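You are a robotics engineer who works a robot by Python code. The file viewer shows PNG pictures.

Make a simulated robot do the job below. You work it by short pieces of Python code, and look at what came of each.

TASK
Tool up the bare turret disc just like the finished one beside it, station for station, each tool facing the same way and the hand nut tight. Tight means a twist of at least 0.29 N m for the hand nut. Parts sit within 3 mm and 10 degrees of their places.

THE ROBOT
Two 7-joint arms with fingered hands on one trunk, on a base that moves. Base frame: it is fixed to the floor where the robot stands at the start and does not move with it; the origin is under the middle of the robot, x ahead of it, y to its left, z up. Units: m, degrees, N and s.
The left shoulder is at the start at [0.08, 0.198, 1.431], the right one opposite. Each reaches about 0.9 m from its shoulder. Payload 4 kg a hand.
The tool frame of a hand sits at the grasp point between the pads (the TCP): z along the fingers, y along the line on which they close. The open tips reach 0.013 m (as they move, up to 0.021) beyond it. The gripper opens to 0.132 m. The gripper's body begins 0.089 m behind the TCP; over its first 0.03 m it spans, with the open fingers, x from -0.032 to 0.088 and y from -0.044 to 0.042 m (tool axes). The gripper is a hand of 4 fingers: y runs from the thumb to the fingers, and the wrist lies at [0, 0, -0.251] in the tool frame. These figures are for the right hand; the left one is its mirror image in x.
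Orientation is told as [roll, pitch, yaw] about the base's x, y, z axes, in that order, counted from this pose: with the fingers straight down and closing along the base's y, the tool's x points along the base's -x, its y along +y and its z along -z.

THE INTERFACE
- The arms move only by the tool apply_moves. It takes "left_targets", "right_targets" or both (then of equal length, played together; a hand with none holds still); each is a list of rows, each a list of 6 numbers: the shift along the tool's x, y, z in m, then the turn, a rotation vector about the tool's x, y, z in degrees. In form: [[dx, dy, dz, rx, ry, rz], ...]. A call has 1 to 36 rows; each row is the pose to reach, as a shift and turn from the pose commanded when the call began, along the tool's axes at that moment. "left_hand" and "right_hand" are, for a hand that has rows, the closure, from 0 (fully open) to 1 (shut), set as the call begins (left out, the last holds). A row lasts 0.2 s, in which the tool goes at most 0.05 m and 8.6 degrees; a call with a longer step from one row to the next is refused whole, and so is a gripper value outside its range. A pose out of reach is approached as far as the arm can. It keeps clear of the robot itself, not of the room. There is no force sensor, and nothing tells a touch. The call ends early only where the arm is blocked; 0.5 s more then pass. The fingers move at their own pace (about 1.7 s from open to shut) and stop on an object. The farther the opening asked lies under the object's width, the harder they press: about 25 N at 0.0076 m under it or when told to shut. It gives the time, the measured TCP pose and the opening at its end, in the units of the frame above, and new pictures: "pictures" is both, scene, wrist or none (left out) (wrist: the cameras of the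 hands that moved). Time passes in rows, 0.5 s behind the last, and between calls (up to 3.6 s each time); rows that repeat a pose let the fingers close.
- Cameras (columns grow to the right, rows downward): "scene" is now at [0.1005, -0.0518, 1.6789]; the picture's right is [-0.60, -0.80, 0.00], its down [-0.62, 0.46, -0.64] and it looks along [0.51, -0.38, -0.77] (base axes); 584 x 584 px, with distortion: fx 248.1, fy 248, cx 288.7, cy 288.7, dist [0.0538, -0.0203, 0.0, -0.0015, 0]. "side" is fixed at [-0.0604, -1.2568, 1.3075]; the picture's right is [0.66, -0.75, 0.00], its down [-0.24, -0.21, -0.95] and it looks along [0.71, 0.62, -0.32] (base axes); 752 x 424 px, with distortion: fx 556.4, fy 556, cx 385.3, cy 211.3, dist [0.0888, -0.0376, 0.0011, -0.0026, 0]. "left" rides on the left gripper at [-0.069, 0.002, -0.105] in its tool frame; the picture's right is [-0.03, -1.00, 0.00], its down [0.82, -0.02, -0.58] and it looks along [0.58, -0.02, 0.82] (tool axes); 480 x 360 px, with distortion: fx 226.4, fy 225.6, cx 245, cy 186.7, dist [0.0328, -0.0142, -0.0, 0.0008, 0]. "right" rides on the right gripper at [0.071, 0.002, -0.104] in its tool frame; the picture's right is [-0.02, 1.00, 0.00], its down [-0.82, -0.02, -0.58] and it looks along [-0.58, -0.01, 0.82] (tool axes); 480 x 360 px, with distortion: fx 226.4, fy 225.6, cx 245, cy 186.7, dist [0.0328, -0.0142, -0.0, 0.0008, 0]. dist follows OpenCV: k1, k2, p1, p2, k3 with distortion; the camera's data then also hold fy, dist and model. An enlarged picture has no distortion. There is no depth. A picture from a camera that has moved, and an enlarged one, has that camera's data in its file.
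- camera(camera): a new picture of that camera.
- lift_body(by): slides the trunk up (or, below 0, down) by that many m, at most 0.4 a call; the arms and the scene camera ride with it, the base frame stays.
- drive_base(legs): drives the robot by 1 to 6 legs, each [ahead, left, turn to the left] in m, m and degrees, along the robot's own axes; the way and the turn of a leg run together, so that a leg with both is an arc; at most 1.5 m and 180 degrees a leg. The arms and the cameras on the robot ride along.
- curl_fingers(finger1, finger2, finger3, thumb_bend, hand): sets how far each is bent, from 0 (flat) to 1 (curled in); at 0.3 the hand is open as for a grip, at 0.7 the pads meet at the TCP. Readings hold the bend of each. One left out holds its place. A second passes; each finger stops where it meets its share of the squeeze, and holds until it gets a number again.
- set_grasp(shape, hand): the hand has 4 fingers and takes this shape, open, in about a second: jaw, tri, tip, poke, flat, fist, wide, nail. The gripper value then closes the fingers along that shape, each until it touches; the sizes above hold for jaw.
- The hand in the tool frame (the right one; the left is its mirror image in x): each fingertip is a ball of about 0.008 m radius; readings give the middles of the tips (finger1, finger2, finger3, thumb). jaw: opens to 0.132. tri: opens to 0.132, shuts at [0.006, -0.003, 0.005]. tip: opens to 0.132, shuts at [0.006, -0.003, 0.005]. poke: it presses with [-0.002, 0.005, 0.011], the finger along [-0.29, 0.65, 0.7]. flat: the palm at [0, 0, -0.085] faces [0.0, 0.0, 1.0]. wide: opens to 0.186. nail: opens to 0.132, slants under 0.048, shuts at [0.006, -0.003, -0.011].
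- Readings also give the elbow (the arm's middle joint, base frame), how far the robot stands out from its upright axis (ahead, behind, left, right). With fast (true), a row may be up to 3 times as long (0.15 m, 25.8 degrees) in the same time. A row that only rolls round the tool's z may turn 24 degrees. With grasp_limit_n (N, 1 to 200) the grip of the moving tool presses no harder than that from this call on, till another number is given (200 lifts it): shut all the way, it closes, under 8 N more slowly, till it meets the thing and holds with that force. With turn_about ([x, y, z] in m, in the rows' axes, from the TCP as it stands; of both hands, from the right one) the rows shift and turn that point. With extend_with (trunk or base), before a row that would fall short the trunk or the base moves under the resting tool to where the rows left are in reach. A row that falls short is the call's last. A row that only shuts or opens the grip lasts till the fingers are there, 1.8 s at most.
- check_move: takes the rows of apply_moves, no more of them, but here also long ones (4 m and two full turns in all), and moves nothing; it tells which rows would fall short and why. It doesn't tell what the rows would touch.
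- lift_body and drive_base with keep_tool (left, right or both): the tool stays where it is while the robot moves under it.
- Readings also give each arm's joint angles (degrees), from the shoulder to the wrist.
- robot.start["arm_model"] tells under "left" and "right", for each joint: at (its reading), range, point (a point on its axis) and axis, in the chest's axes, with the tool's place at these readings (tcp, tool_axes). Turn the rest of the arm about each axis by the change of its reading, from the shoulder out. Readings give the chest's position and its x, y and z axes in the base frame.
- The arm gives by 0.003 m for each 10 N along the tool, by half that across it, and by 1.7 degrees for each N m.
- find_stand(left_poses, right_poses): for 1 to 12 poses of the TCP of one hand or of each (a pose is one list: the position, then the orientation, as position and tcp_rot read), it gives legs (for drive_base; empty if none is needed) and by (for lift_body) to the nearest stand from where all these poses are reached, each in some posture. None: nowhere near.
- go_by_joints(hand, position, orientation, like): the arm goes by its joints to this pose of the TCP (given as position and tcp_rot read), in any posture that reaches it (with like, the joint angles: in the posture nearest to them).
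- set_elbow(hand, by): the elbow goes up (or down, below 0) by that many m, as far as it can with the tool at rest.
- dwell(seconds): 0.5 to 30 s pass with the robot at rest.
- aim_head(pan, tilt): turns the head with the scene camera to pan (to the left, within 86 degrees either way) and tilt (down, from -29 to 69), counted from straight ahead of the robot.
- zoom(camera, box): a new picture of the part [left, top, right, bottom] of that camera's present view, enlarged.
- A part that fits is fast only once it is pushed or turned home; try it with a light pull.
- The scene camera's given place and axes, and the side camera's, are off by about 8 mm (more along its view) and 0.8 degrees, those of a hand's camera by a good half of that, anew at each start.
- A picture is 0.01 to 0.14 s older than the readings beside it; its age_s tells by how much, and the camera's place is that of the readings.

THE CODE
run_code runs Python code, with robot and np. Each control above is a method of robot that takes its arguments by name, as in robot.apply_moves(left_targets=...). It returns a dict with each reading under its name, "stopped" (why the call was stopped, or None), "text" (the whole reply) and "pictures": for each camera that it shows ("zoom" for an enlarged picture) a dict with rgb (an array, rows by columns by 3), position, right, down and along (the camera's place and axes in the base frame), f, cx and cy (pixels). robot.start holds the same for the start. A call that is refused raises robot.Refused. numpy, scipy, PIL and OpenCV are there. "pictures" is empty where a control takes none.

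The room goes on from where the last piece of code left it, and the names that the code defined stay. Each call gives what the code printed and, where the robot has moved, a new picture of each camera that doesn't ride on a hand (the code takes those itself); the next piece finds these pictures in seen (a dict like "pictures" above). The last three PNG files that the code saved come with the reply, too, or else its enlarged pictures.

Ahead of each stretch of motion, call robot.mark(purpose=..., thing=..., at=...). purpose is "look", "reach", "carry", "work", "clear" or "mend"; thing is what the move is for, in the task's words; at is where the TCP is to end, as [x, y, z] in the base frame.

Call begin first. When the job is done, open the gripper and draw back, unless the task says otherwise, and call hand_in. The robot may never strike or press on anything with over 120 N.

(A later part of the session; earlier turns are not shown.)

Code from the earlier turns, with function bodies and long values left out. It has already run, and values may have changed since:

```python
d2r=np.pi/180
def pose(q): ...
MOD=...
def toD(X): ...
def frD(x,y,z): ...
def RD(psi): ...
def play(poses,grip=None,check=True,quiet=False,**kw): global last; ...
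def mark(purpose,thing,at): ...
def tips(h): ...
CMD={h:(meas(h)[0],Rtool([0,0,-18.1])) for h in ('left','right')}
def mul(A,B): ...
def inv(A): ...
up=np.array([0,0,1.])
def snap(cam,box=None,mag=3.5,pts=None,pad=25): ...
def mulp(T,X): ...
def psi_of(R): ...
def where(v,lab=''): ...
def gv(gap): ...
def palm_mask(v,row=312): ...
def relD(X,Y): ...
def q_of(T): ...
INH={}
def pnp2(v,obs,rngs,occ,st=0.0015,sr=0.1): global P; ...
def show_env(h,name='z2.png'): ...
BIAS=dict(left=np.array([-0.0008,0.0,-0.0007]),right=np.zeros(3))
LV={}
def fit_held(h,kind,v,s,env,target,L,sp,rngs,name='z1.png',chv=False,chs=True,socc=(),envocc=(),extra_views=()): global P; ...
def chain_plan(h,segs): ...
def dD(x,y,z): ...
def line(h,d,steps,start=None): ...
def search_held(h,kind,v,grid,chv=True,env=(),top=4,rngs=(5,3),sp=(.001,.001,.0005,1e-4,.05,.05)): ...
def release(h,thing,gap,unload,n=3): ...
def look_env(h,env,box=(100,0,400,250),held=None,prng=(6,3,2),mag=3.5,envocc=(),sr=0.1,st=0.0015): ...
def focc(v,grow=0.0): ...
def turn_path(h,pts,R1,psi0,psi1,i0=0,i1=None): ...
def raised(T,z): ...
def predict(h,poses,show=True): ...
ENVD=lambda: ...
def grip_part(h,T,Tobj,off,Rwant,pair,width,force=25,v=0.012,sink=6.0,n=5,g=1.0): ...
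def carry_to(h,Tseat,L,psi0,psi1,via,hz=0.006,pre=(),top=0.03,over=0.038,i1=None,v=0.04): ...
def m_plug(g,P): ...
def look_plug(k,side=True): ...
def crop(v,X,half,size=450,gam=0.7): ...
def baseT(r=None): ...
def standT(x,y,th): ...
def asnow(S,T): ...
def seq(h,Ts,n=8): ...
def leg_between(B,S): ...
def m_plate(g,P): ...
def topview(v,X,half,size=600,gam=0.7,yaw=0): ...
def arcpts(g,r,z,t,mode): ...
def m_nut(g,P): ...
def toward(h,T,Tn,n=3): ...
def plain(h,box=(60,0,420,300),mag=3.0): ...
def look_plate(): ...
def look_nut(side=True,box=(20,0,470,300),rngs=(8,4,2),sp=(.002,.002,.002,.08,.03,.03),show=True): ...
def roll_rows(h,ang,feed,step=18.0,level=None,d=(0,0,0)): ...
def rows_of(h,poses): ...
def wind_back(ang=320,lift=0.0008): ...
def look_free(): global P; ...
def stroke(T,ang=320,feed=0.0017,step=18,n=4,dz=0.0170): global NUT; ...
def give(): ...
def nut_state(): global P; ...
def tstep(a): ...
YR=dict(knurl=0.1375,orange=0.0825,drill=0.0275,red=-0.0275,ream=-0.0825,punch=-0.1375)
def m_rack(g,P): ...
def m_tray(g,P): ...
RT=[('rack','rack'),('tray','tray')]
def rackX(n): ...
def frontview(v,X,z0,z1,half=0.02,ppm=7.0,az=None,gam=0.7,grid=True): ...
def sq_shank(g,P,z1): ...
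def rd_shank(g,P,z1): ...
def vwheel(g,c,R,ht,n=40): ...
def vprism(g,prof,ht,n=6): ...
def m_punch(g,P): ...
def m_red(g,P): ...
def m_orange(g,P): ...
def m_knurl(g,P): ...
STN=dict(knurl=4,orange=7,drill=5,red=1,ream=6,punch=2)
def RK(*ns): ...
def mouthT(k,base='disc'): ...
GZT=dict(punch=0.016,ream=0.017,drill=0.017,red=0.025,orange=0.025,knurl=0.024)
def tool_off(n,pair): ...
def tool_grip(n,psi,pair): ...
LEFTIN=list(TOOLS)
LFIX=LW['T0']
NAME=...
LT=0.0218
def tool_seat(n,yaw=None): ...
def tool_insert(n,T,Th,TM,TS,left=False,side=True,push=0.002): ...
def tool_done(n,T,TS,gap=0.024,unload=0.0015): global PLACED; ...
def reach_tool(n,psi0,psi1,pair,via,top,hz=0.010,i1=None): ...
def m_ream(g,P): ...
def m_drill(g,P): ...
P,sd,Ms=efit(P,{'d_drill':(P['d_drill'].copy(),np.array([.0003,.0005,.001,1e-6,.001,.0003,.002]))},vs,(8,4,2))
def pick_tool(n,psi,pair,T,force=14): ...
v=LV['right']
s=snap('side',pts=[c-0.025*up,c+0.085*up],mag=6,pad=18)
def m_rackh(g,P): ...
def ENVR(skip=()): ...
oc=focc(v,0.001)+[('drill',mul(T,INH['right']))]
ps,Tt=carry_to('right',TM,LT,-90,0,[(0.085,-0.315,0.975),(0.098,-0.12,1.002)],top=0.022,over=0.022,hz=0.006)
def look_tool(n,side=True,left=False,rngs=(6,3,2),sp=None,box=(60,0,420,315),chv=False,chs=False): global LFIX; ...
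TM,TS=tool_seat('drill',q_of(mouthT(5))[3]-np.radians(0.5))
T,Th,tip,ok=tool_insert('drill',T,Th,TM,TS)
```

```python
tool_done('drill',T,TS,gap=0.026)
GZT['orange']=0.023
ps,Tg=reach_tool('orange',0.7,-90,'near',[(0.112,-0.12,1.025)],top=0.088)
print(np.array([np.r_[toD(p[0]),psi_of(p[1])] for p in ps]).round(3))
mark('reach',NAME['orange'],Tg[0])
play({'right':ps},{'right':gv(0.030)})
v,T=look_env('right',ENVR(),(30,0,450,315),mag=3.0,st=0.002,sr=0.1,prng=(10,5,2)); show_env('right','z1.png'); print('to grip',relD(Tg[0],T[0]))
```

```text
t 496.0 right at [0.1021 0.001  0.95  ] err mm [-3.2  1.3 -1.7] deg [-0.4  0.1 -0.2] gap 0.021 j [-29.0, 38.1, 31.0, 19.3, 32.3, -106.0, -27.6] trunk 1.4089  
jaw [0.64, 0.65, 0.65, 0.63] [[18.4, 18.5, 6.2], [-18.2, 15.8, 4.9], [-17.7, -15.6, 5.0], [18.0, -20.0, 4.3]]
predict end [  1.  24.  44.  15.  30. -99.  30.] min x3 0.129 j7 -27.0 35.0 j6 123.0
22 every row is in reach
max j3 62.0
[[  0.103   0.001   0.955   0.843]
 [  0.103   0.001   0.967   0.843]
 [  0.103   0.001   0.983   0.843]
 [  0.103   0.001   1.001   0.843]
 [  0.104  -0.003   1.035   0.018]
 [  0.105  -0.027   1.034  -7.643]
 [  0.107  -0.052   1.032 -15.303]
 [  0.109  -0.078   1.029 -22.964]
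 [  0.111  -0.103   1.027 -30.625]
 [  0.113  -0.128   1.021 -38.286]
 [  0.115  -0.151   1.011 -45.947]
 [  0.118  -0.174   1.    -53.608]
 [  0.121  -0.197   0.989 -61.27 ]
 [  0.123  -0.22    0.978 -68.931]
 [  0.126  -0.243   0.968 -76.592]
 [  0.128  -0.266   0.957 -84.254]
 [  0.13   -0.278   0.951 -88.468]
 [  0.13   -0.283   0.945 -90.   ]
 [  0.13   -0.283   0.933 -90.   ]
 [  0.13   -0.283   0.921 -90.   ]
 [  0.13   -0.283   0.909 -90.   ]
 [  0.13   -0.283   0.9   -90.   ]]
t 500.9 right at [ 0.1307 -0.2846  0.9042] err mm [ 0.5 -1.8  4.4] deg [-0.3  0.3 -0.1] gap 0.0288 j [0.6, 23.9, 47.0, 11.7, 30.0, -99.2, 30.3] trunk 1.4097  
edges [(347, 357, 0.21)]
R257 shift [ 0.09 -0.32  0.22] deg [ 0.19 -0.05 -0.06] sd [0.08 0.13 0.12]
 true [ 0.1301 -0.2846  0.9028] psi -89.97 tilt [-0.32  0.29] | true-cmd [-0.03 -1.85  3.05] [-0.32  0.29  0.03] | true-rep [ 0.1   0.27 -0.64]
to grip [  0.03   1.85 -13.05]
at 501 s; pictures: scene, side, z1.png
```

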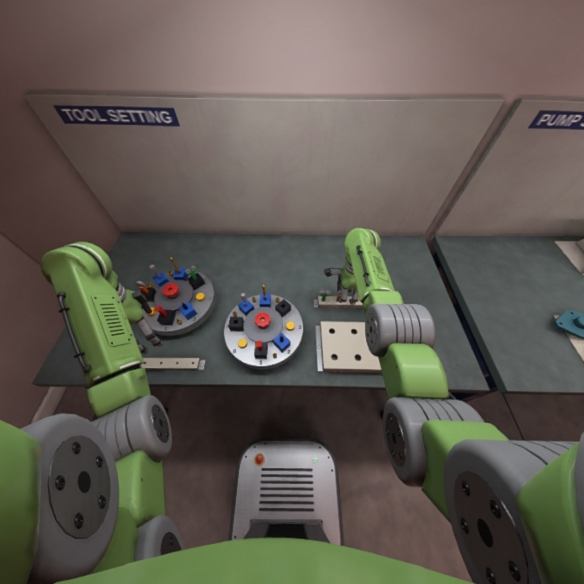

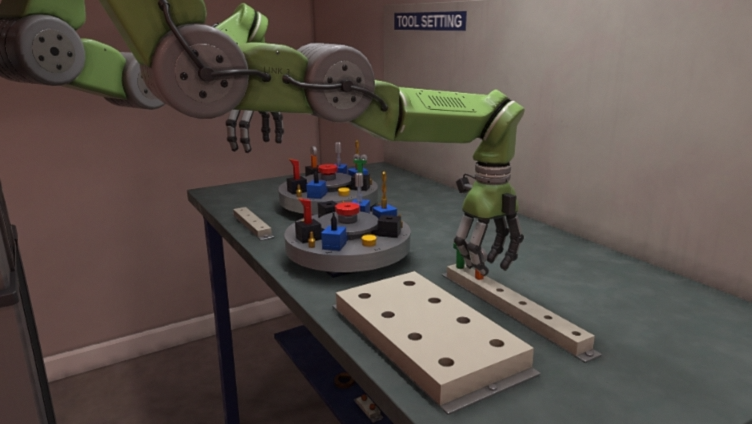

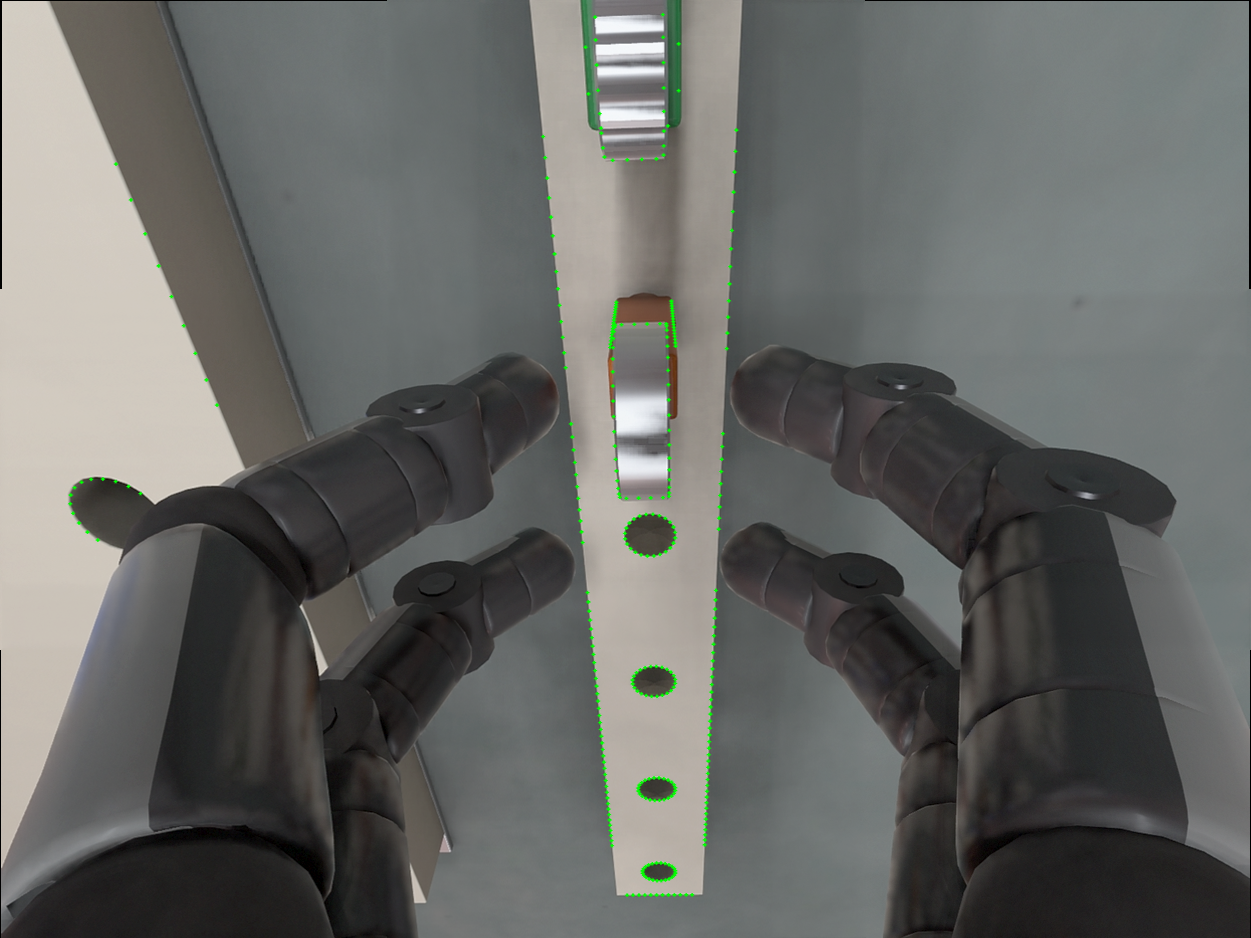

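```python
def pick_tool(n,psi,pair,T,force=14):
    grip_part('right',T,pose(P['T'+n]),tool_off(n,pair),RD(psi),pair,11.8,force=force,v=0.008,sink=4.0,n=4); LEFTIN.remove(n)
    mark('carry',NAME[n],mouthT(STN[n])[0]+0.02*up)
    play({'right':line('right',up,(0.002,0.006,0.012,0.019,0.026,0.031))},check=False); tips('right')
    v,T=look_env('right',ENVR(),(30,0,450,315),held=n,mag=3.0,st=0.002,sr=0.1,prng=(10,5,2)); c=mul(T,INH['right'])[0]
    s=snap('side',pts=[c-0.025*up,c+0.085*up],mag=6,pad=18)
    search_held('right',n,v,[np.array([dx,0,dz,0,0,0]) for dx in (-.002,-.001,0,.001,.002) for dz in (-.001,0,.001)],chv=False,rngs=(6,3),sp=(.001,.001,.001,.02,.02,.02))
    return fit_held('right',n,v,s,ENVR(),rackX(n),LT,(.001,.001,.0015,.03,.03,.03),(8,4,2),chs=False)
T,Th,tip=pick_tool('orange',-90,'near',T)
```

```text
t 502.1 right at [ 0.1313 -0.282   0.8893] err mm [ 1.1 -1.   2.6] deg [-0.2  0.1 -0.1] gap 0.0288 j [0.6, 24.4, 44.3, 12.1, 29.3, -96.4, 29.1] trunk 1.4097  
t 503.9 right at [ 0.1312 -0.282   0.8891] err mm [ 1.1  0.8 -0.7] deg [ 0.1 -0.3 -0.1] gap 0.0043 j [0.6, 24.4, 44.4, 12.1, 29.3, -96.3, 29.1] trunk 1.4097  
jaw [0.69, 0.72, 0.71, 0.67] [[17.6, 9.7, 4.4], [-17.9, 4.9, 4.7], [-18.2, -5.9, 3.6], [18.1, -12.0, 4.5]]
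span 5.7 of 11.8
t 505.7 right at [ 0.1298 -0.2825  0.9213] err mm [-0.4  0.3  0.5] deg [ 0.1 -0.3 -0.1] gap 0.0045 j [0.6, 21.7, 51.7, 11.5, 31.7, -101.8, 31.5] trunk 1.4097  
jaw [0.68, 0.72, 0.71, 0.67] [[18.9, 9.2, 5.8], [-17.9, 4.9, 4.7], [-18.2, -5.9, 3.6], [18.1, -12.0, 4.5]]
edges [(250, 262, 0.24)]
R258 shift [ 0.24 -0.4   0.29] deg [ 0.25 -0.1  -0.07] sd [0.1  0.16 0.09]
 true [ 0.1301 -0.2822  0.9204] psi -89.97 tilt [ 0.16 -0.13] | true-cmd [-0.11  0.59 -0.37] [ 0.16 -0.13  0.03] | true-rep [ 0.7   0.32 -1.32]
scores [50.8, 49.7, 46.7, 45.4]
edges [(74, 85, 0.33), (39, 41, 0.51)]
held: yaw 90.20 tilt [-2.    0.39] base-target [-0.69  0.88 31.45] tip-target [-0.84  0.12  9.66] sd [0.05 0.06 0.11] [0.28 0.12 0.07]
in tool [18.21 -0.63 27.23] moved [-1.9  -0.26 -0.41]
at 506 s; pictures: scene, side, z1.png
```

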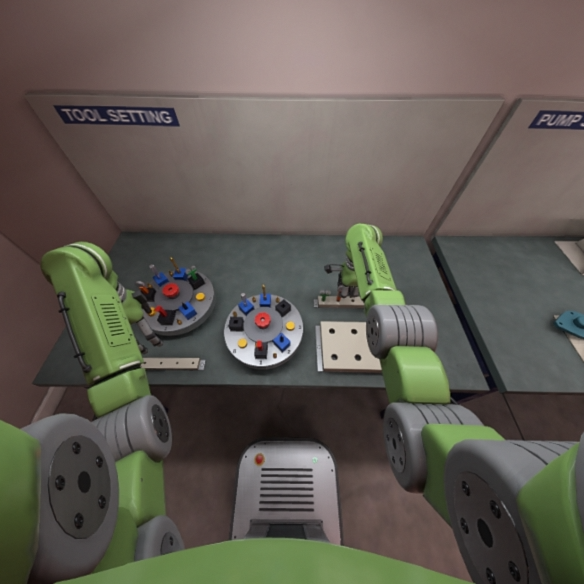

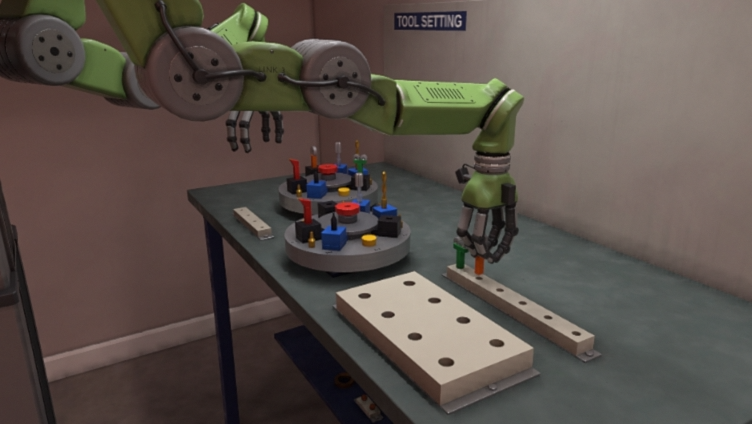

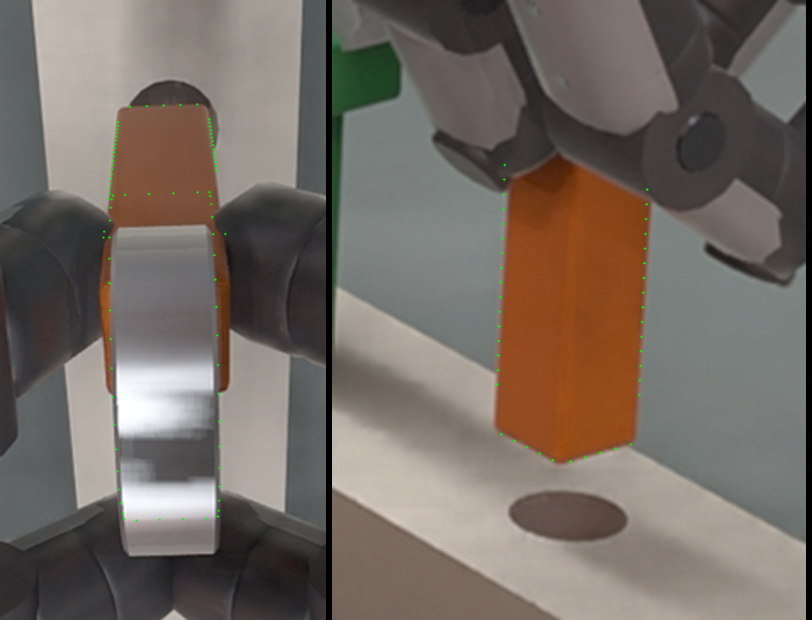

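```python
def vwheel(g,c,R,ht,n=40):
    t=(np.arange(n)+.5)*2*np.pi/n; N=np.stack([np.cos(t),0*t,np.sin(t)],1); Tn=np.stack([-np.sin(t),0*t,np.cos(t)],1)
    for sy in (1,-1):
        X=np.array(c)+R*N+[0,sy*ht,0]; fr=((g.e-X)*N).sum(1)/np.linalg.norm(g.e-X,axis=1); g.add(X,Tn,(fr>0.05)|(sy*(g.e[1]-sy*ht)>0.02))
    e=g.e-np.array(c); D=np.hypot(e[0],e[2]); a0=np.arctan2(e[2],e[0]); da=np.arccos(R/D)
    for sg in (1,-1):
        p=np.array(c)+R*np.array([np.cos(a0+sg*da),0,np.sin(a0+sg*da)]); g.seg(p-[0,ht,0],p+[0,ht,0],12)
    t=np.arange(16)*np.pi/8; Nn=np.vstack([np.stack([np.cos(t),0*t,np.sin(t)],1),[0,1,0],[0,-1,0]]); g.sol.append((Nn,Nn@np.array(c)+np.r_[np.full(16,R-0.0002),ht,ht]))
v=LV['right']; c=mul(T,INH['right'])[0]; s=snap('side',pts=[c-0.025*up,c+0.085*up],mag=6,pad=18)
INH['right']=mul(inv(tool_grip('orange',-90,'near')),pose(P['Torange']))
search_held('right','orange',v,[np.array([dx,0,dz,0,ry*d2r,0]) for dx in (-.002,-.001,0,.001) for dz in (-.001,0) for ry in (-2,0,2)],chv=False,rngs=(8,4),sp=(.001,.001,.001,.02,.02,.02),top=6)
T,Th,tip=fit_held('right','orange',v,s,ENVR(),rackX('orange'),LT,(.001,.001,.0015,.03,.03,.03),(8,4,2),chs=False)
```

```text
scores [85.2, 71.1, 65.0, 59.2, 58.7, 58.3]
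edges [(95, 96, 0.34), (43, 45, 0.22)]
held: yaw 89.54 tilt [0.44 0.45] base-target [-0.89  0.16 31.64] tip-target [-1.06  0.32  9.84] sd [0.05 0.05 0.1 ] [0.22 0.09 0.07]
in tool [17.49 -0.82 27.04] moved [-0.66 -0.16  2.32]
at 506 s; pictures: z1.png
```

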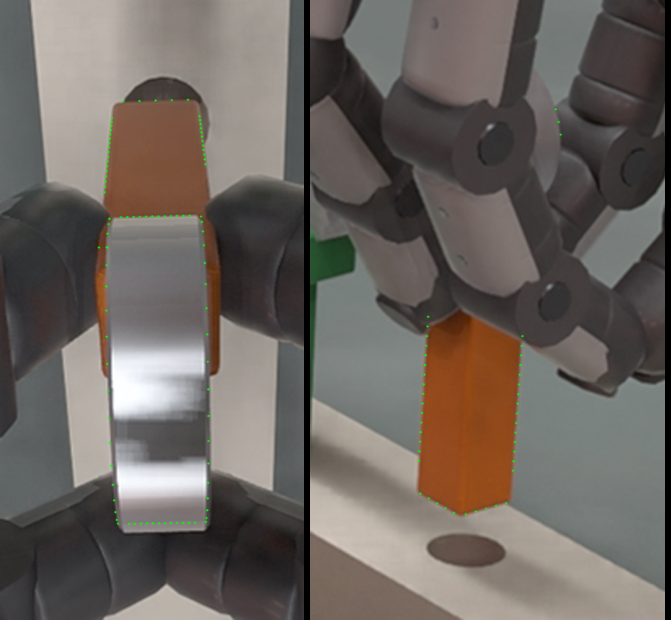

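```python
P['d_orange']=np.array([.036,.014,.046,.004])
TM,TS=tool_seat('orange')
ps,Tt=carry_to('right',TM,LT,-90,90,[(0.07,-0.26,0.975),(0.008,-0.11,1.018)],top=0.02,over=0.032,hz=0.007)
print(np.array([np.r_[toD(p[0]),psi_of(p[1])] for p in ps]).round(3)[::2])
play({'right':ps}); tips('right')
T,Th,tip=look_tool('orange',left=True,rngs=(8,4,2)); show_env('right')
```

```text
predict end [ -43.   31.   35.   27.   38. -113. -100.] min x3 0.047 j7 -100.0 33.0 j6 130.0
26 every row is in reach
[[  0.129  -0.282   0.937 -90.   ]
 [  0.098  -0.271   0.959 -74.674]
 [  0.068  -0.255   0.976 -58.899]
 [  0.053  -0.219   0.987 -43.123]
 [  0.038  -0.184   0.997 -27.347]
 [  0.024  -0.148   1.007 -11.571]
 [  0.009  -0.112   1.017   4.206]
 [  0.006  -0.073   1.018  19.981]
 [  0.005  -0.033   1.018  35.757]
 [  0.003   0.007   1.018  51.533]
 [  0.002   0.047   1.018  67.31 ]
 [  0.      0.087   1.017  83.086]
 [ -0.001   0.105   0.993  90.49 ]]
t 511.3 right at [0.0009 0.1067 0.9849] err mm [ 1.6  1.4 -0.5] deg [ 0.2 -0.2 -0.1] gap 0.0045 j [-42.9, 29.3, 42.3, 24.4, 40.3, -118.0, -97.2] trunk 1.4096  
jaw [0.68, 0.72, 0.71, 0.67] [[18.9, 9.2, 5.8], [-17.9, 4.9, 4.7], [-18.2, -5.9, 3.6], [18.1, -12.0, 4.5]]
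edges [(446, 508, 0.4)]
R261 shift [-0.11 -0.48 -0.06] deg [-0.15 -0.08  0.11] sd [0.13 0.08 0.06]
 true [0.0006 0.1066 0.9841] psi 90.36 tilt [0.65 0.37] | true-cmd [ 1.32  1.25 -1.29] [ 0.37 -0.2  -0.13] | true-rep [ 1.74 -1.13 -0.21]
edges [(363, 379, 0.57)]
L263 shift [0.47 0.16 0.31] deg [ 0.06 -0.01 -0.01] sd [0.33 0.23 0.28]
edges [(90, 95, 0.52), (117, 118, 0.46), (46, 46, 0.43)]
held: yaw -89.30 tilt [ 0.01 -0.42] base-target [ 1.22  1.35 27.57] tip-target [1.39 1.36 5.77] sd [0.04 0.05 0.06] [0.14 0.07 0.05]
in tool [17.56 -0.67 26.88] moved [ 0.07  0.15 -0.17]
at 511 s; pictures: scene, side, z1.png, z2.png
```

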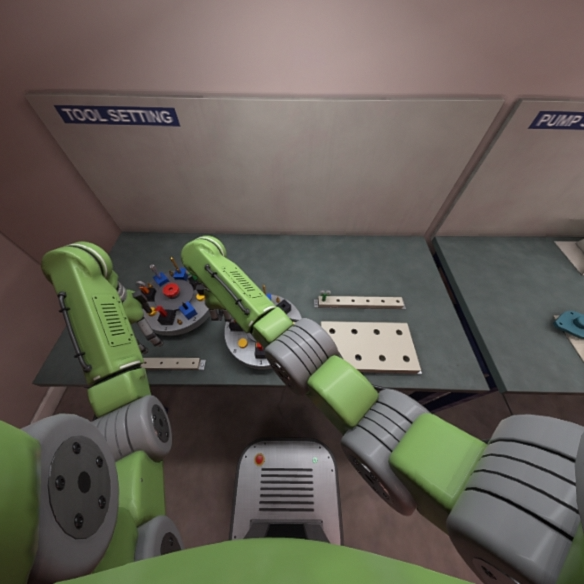

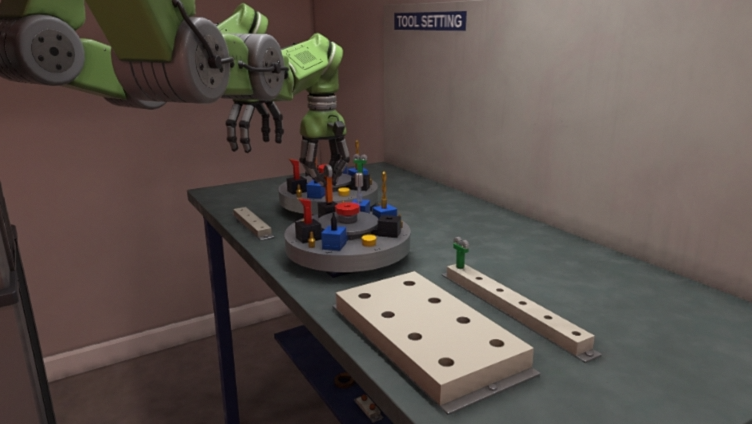

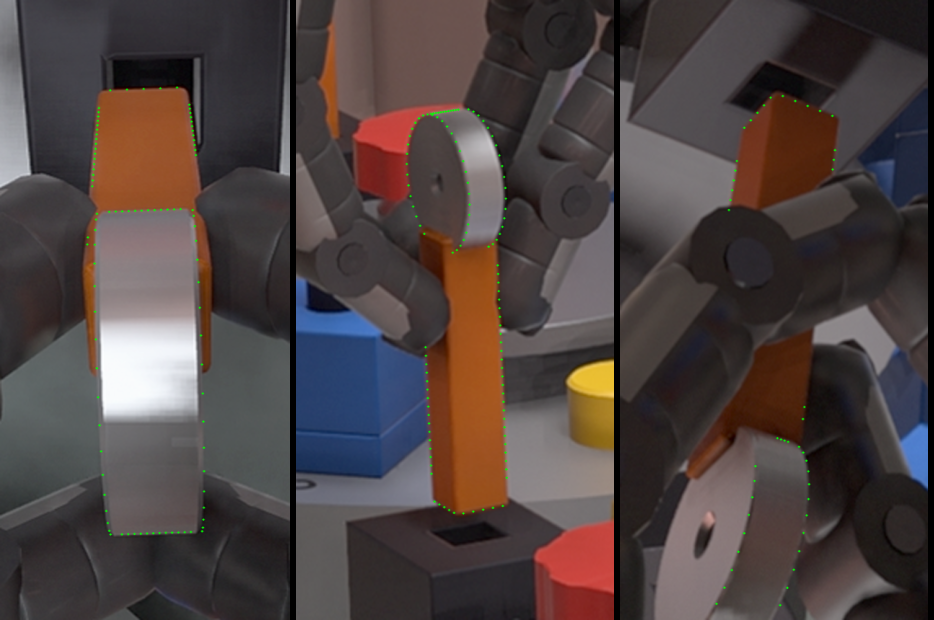

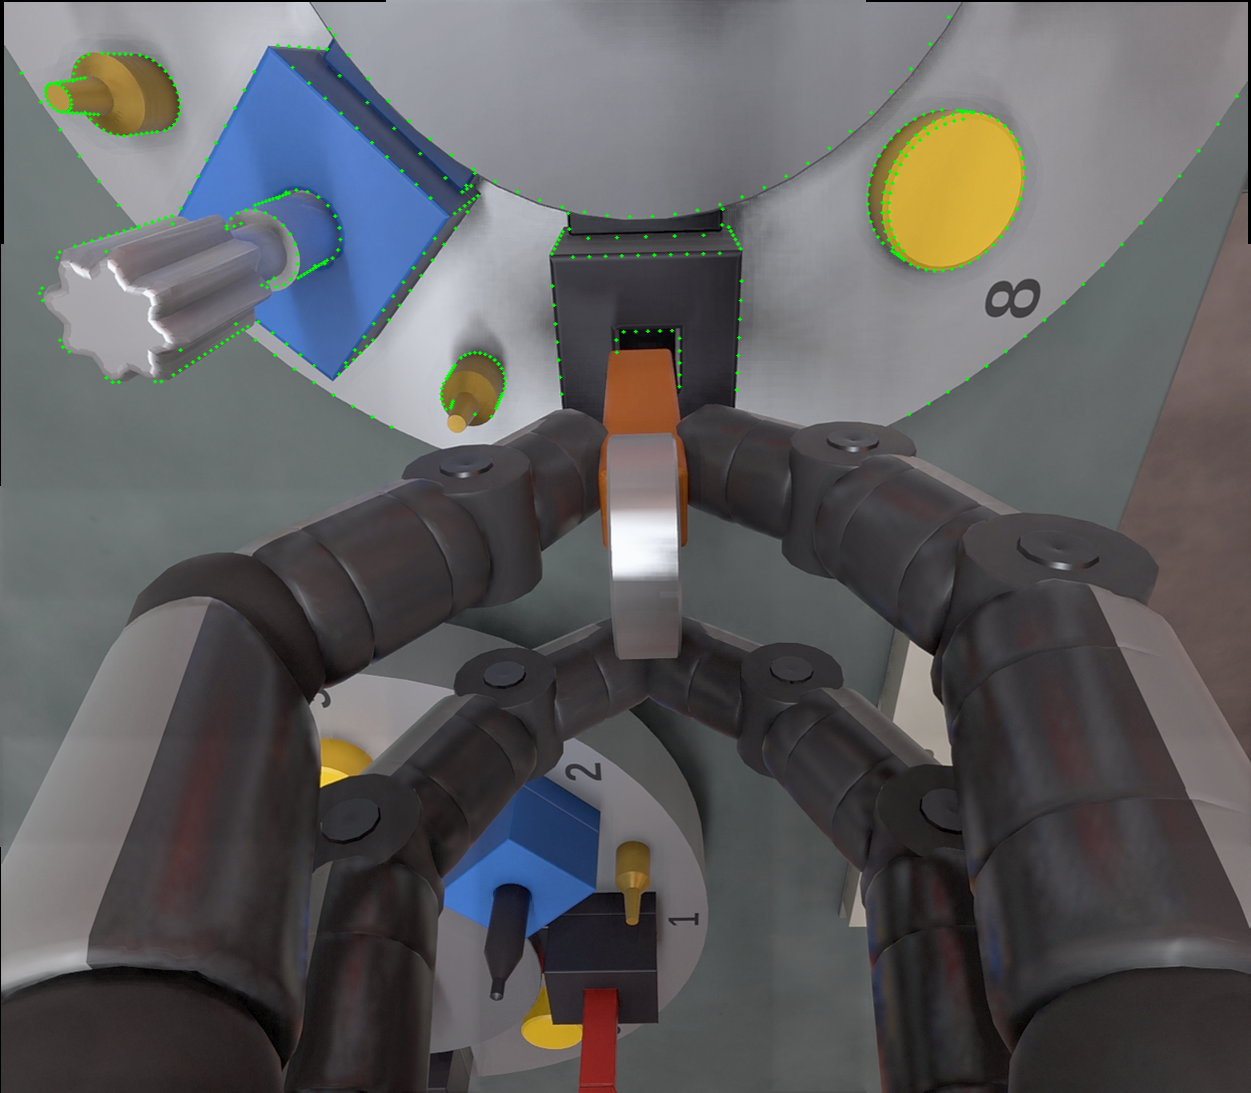

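```python
import inspect
T,Th,tip,ok=tool_insert('orange',T,Th,TM,TS,left=True); print(ok)
```

```text
t 511.8 right at [-0.0004  0.1052  0.982 ] err mm [1.1 1.2 0.2] deg [-0.1 -0.6  0.1] gap 0.0045 j [-42.8, 28.6, 42.5, 24.7, 40.2, -117.7, -96.9] trunk 1.4096  
edges [(455, 491, 0.44)]
R264 shift [-0.12 -0.43 -0.25] deg [-0.23 -0.06  0.09] sd [0.13 0.08 0.06]
 true [-0.0002  0.1045  0.9803] psi 89.86 tilt [0.63 0.48] | true-cmd [ 1.33  0.5  -1.5 ] [ 0.36 -0.52  0.07] | true-rep [ 1.73 -0.41 -0.76]
edges [(342, 355, 0.6)]
L266 shift [-0.05  0.22  0.2 ] deg [ 0.01 -0.   -0.03] sd [0.34 0.28 0.28]
edges [(91, 95, 0.7), (116, 118, 0.4), (49, 50, 0.42)]
held: yaw -89.68 tilt [-0.02 -0.33] base-target [ 0.21 -0.72 23.7 ] tip-target [ 0.34 -0.72  1.9 ] sd [0.04 0.05 0.06] [0.15 0.08 0.05]
in tool [17.52 -0.67 26.96] moved [-0.04  0.    0.09]
t 513.1 right at [-0.0008  0.105   0.9742] err mm [ 0.7  0.2 -0.7] deg [-0.2 -0.3 -0.1] gap 0.0045 j [-42.7, 29.6, 40.8, 24.1, 39.8, -116.4, -97.2] trunk 1.4096  
edges [(430, 463, 0.45)]
R267 shift [-0.08 -0.25 -0.16] deg [-0.15 -0.02  0.  ] sd [0.13 0.08 0.06]
 true [-0.0005  0.1051  0.9726] psi 89.37 tilt [0.61 0.99] | true-cmd [ 0.97  0.39 -2.37] [ 0.31 -0.34 -0.1 ] | true-rep [ 1.42 -1.14 -0.49]
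edges [(299, 309, 0.56)]
L269 shift [-0.05 -0.15  0.13] deg [ 0.05  0.03 -0.04] sd [0.32 0.25 0.3 ]
edges [(85, 90, 0.72), (105, 108, 0.51), (46, 47, 0.51)]
held: yaw -90.27 tilt [-0.02 -0.16] base-target [-0.33 -0.09 15.97] tip-target [-0.27 -0.1  -5.83] sd [0.06 0.12 0.06] [0.16 0.16 0.07]
in tool [17.48 -0.83 26.94] moved [-0.04 -0.16 -0.02]
t 514.8 right at [-0.0006  0.1051  0.9545] err mm [ 0.5  0.3 -0.4] deg [-0.2 -0.3 -0.2] gap 0.0045 j [-42.7, 30.8, 37.1, 24.1, 37.9, -112.8, -99.2] trunk 1.4097  
jaw [0.68, 0.72, 0.71, 0.67] [[17.4, 10.4, 6.2], [-17.9, 4.9, 4.7], [-18.2, -5.9, 3.6], [18.1, -12.0, 4.5]]
edges [(350, 391, 0.42)]
R270 shift [ 0.14 -0.67 -0.29] deg [-0.31  0.02  0.14] sd [0.11 0.08 0.05]
 true [0.0003 0.1056 0.9544] psi 89.32 tilt [0.67 0.96] | true-cmd [ 1.46  0.75 -0.55] [ 0.36 -0.36 -0.15] | true-rep [-0.24  0.18 -0.29]
edges [(231, 235, 0.44)]
L272 shift [-0.39 -0.03  0.29] deg [-0.    0.01 -0.01] sd [0.3  0.28 0.31]
edges [(72, 74, 0.48), (85, 89, 0.61), (43, 43, 0.86)]
held: yaw -90.40 tilt [-0.78  0.36] base-target [ 0.26  0.07 -1.86] tip-target [  0.12  -0.22 -23.66] sd [0.12 0.26 0.07] [0.17 0.33 0.14]
in tool [17.79 -0.59 26.61] moved [ 0.31  0.23 -0.33]
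above seat mm 0.14
True
at 515 s; pictures: scene, side, z1.png
```

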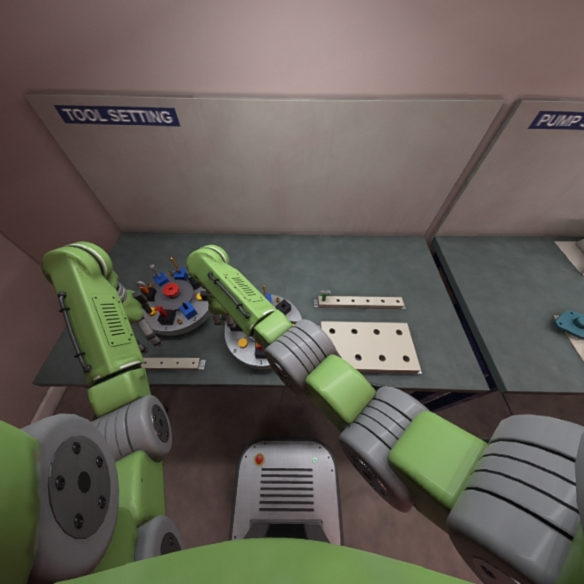

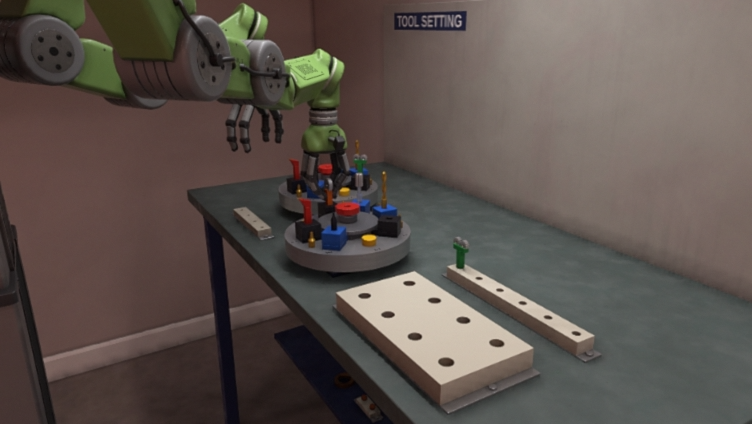

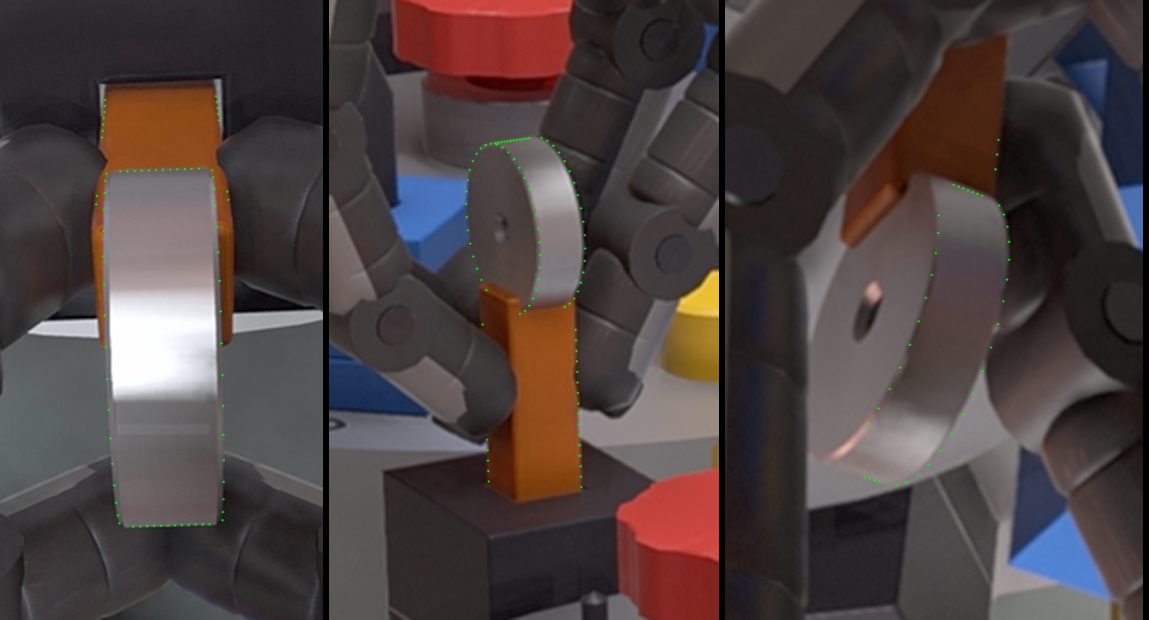

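```python
tool_done('orange',T,TS,gap=0.026)
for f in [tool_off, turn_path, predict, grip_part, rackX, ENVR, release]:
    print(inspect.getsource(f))
print(P['Tknurl'], toD(P['Tknurl'][:3]), STN, GZT if 'GZT' in globals() else None)
TM,TS=tool_seat('knurl'); print(toD(TM[0]), TM[1])
```

```text
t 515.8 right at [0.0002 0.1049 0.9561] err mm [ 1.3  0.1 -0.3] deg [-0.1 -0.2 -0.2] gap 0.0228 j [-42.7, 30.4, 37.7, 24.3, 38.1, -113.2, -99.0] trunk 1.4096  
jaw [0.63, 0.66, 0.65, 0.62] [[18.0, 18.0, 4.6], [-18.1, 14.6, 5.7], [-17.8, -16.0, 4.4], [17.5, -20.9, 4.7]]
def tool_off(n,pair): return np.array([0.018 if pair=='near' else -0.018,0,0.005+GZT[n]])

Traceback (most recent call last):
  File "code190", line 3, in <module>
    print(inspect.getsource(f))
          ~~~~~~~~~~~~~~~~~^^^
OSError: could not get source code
at 516 s; pictures: scene, side
```

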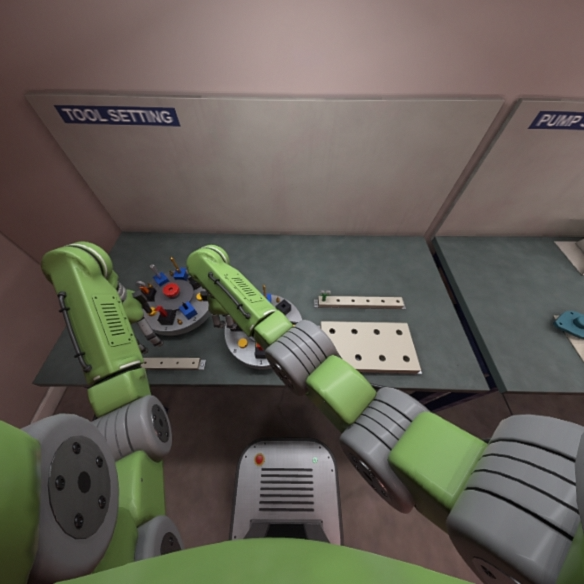

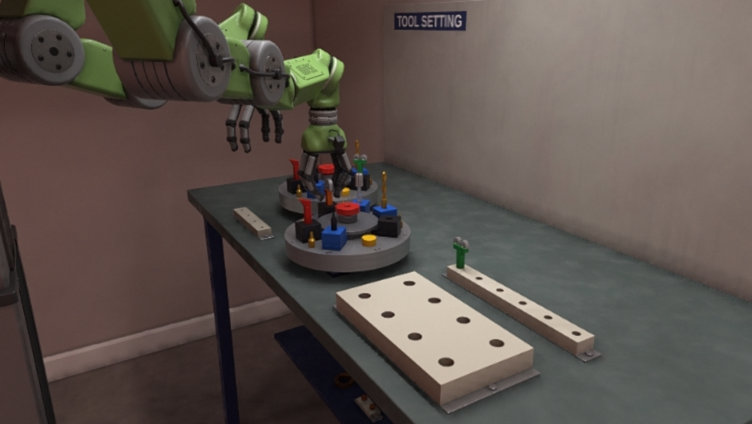

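```python
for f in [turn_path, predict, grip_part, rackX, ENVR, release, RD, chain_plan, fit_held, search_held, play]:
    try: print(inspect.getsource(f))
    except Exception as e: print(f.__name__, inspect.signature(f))
print(P['Tknurl'], toD(P['Tknurl'][:3]), STN, GZT)
TM,TS=tool_seat('knurl'); print(toD(TM[0]), TM[1])
for psi in (0,90,135): print(psi,'tool x in disc',relD(RD(psi)[:,0]) if callable(relD) else None)
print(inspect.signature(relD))
```

```text
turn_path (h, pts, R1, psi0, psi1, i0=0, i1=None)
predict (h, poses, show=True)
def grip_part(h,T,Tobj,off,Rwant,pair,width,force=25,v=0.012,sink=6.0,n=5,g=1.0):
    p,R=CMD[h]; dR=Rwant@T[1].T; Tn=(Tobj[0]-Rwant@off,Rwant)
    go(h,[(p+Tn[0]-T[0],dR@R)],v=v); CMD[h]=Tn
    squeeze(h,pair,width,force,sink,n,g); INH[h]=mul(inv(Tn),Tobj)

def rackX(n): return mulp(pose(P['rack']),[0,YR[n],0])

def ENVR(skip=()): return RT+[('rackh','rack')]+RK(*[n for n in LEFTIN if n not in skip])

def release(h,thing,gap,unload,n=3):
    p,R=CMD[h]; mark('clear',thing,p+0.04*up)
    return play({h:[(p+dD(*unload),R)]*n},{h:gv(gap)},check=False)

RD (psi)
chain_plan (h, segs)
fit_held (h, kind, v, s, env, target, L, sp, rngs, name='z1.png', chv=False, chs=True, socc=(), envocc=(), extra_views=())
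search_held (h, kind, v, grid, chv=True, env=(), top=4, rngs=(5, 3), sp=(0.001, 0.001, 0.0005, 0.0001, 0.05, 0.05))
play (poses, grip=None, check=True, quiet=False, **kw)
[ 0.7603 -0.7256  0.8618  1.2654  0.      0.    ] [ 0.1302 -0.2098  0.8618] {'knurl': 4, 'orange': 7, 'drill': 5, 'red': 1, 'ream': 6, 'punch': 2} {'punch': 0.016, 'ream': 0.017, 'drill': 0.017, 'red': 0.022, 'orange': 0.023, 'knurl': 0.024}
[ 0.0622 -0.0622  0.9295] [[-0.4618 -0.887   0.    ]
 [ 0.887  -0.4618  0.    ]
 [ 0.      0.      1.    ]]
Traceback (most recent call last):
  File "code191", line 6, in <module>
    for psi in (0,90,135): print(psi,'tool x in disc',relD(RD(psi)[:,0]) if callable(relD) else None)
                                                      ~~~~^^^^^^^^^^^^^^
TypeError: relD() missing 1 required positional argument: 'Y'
at 516 s; pictures: none, as the robot has not moved
```

```python
o=frD(0,0,0.9)
def vD(v): return toD(o+v)-toD(o)
for psi in (0,90,135,45): print(psi,'tool x',vD(RD(psi)[:,0]).round(3),'tool y',vD(RD(psi)[:,1]).round(3))
print('rack yaw x-axis',vD(pose(P['Tknurl'])[1][:,0]).round(3),' seat x-axis',vD(TM[1][:,0]).round(3))
for pair in ('near','far'):
    for psi in (90,):
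        Tg=tool_grip('knurl',psi,pair); inh=mul(inv(Tg),pose(P['Tknurl'])); Tt=mul(TS,inv(inh))
        print(pair,psi,'grip',toD(Tg[0]),'place',toD(Tt[0]),'tool x',vD(Tt[1][:,0]).round(3))
        for nm,p in dict(f1=[.018,.02,.005],f2=[-.018,.02,.005],f3=[-.018,-.02,.005],th=[.018,-.02,.005],cam=[.071,0,-.104]).items(): print('   ',nm,toD(mulp(Tt,p)).round(4))
print({k:toD(P[k][:3]).round(4) for k in P if k[0] in 'NT' })
print(CMD['right'][0], toD(CMD['right'][0]))
```

```text
0 tool x [-1.  0.  0.] tool y [-0.  1.  0.]
90 tool x [-0. -1.  0.] tool y [-1.  0.  0.]
135 tool x [ 0.707 -0.707  0.   ] tool y [-0.707 -0.707  0.   ]
45 tool x [-0.707 -0.707  0.   ] tool y [-0.707  0.707  0.   ]
rack yaw x-axis [-0.  1.  0.]  seat x-axis [-0.707  0.707  0.   ]
near 90 grip [ 0.1302 -0.1918  0.8908] place [ 0.0495 -0.0495  0.9565] tool x [ 0.707 -0.707  0.   ]
    f1 [ 0.0481 -0.0764  0.9515]
    f2 [ 0.0226 -0.0509  0.9515]
    f3 [ 0.0509 -0.0226  0.9515]
    th [ 0.0764 -0.0481  0.9515]
    cam [ 0.0997 -0.0997  1.0605]
far 90 grip [ 0.1302 -0.2278  0.8908] place [ 0.075  -0.075   0.9565] tool x [ 0.707 -0.707  0.   ]
    f1 [ 0.0735 -0.1018  0.9515]
    f2 [ 0.0481 -0.0764  0.9515]
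    f3 [ 0.0764 -0.0481  0.9515]
    th [ 0.1018 -0.0735  0.9515]
    cam [ 0.1252 -0.1252  1.0605]
{'N4': array([-0.11  ,  0.3697,  0.8557]), 'N3': array([-0.11  ,  0.3199,  0.8557]), 'N2': array([-0.11  ,  0.2699,  0.8557]), 'N1': array([-0.11  ,  0.22  ,  0.8563]), 'Tknurl': array([ 0.1302, -0.2098,  0.8618]), 'Torange': array([0.    , 0.088 , 0.9275]), 'Tdrill': array([ 0.088 , -0.    ,  0.9275]), 'Tred': array([-0.088 ,  0.    ,  0.9275]), 'Tream': array([0.0622, 0.0622, 0.9275]), 'Tpunch': array([-0.0622, -0.0622,  0.9275])}
[ 0.7311 -0.386   0.9548] [0.0002 0.1052 0.9548]
at 516 s; pictures: none, as the robot has not moved
```

```python
n='knurl'; pair='far'
ps,Tg=reach_tool(n,90,90,pair,[(0.0,0.02,1.022),(0.03,-0.10,1.015)],0.062)
for p_,R_ in ps: print(toD(p_).round(3),end=' ')
print()
```

```text
predict end [  -5.   26.   30.   32.   34. -106. -141.] min x3 0.078 j7 -141.0 -93.0 j6 136.0
18 every row is in reach
max j3 70.0
[0.    0.105 0.961] [0.    0.105 0.973] [0.    0.105 0.989] [0.    0.105 1.007] [0.    0.075 1.019] [0.    0.034 1.021] [ 0.006 -0.005  1.021] [ 0.016 -0.045  1.018] [ 0.026 -0.084  1.016] [ 0.044 -0.117  1.006] [ 0.067 -0.147  0.99 ] [ 0.09  -0.176  0.975] [ 0.113 -0.206  0.959] [ 0.126 -0.222  0.951] [ 0.13  -0.228  0.942] [ 0.13  -0.228  0.927] [ 0.13  -0.228  0.912] [ 0.13  -0.228  0.901]
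at 516 s; pictures: scene, side
```

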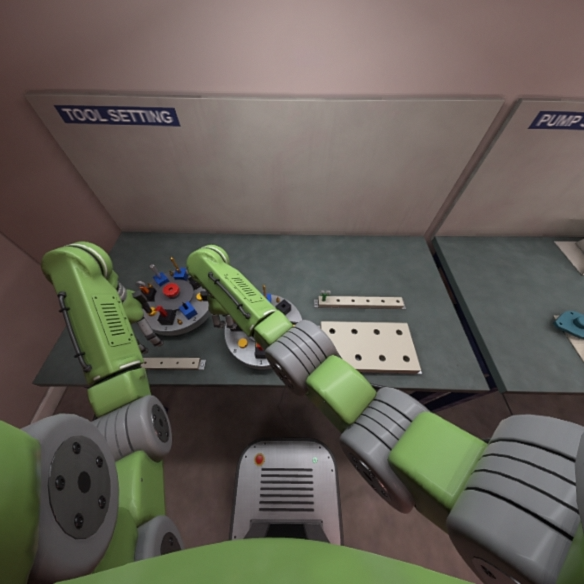

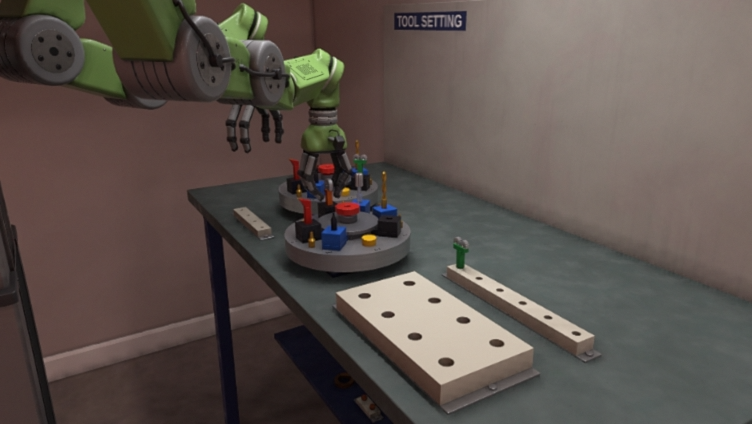

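```python
inh=mul(inv(Tg),pose(P['Tknurl'])); Tt=mul(TS,inv(inh))
path=ps+[Tg]+[raised(Tg,0.05)]+[(Tg[0]+(Tt[0]+0.05*up-Tg[0]-0.05*up)*f+0.05*up,RD(90+45*f)) for f in np.linspace(0.15,1,7)]+[Tt]
qs=predict('right',path); print(qs[-1].round())
t=robot.check_move(right_targets=rows_of('right',path))['text']; print(t[:300])
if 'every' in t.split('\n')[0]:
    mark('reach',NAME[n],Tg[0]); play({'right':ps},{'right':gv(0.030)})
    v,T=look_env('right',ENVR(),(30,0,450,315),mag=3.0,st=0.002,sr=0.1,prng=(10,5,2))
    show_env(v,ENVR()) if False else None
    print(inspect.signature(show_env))
```

```text
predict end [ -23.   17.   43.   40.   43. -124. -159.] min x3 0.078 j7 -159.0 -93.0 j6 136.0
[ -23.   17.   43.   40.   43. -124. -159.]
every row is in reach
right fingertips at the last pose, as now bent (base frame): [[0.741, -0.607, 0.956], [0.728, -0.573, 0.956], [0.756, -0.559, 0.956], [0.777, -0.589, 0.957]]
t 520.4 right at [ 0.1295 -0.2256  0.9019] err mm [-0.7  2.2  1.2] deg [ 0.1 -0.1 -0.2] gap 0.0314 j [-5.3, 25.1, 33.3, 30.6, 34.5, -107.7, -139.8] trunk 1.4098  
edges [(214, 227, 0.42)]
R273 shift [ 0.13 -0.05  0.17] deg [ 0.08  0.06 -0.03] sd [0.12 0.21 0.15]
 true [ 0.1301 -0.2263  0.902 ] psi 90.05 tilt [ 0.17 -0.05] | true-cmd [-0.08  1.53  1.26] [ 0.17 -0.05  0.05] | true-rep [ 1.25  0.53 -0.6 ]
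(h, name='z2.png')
at 520 s; pictures: scene, side, 2741_zoom.png, 2742_zoom.png, 2743_zoom.png
```

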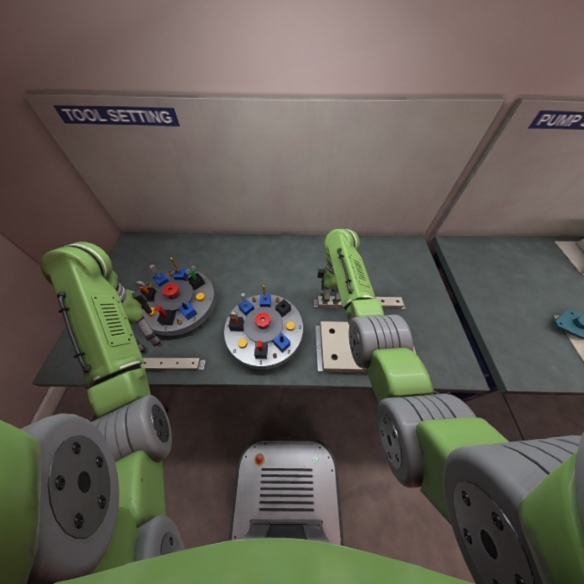

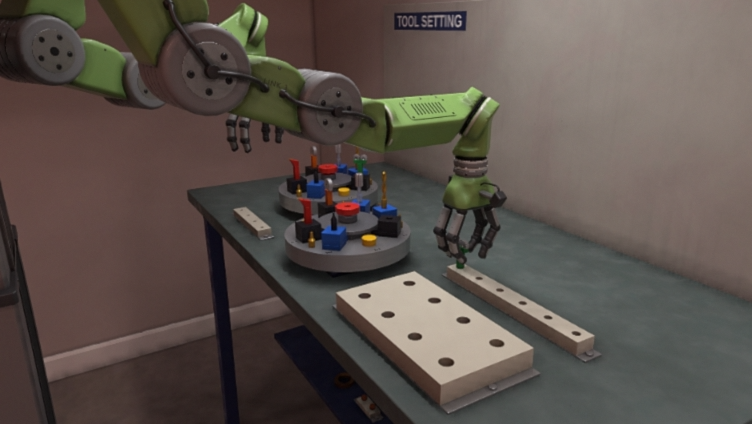

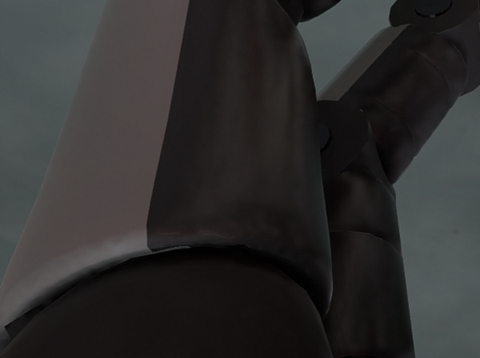

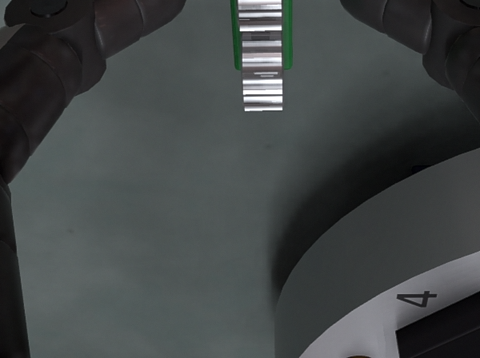

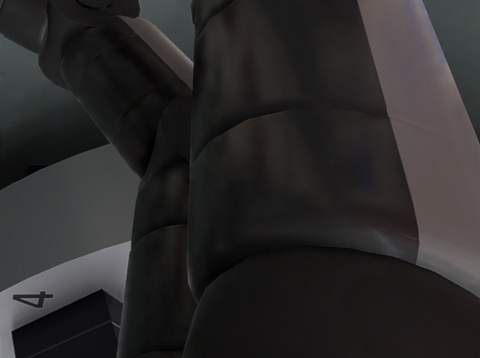

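```python
show_env('right')
```

```text
at 520 s; pictures: z2.png
```

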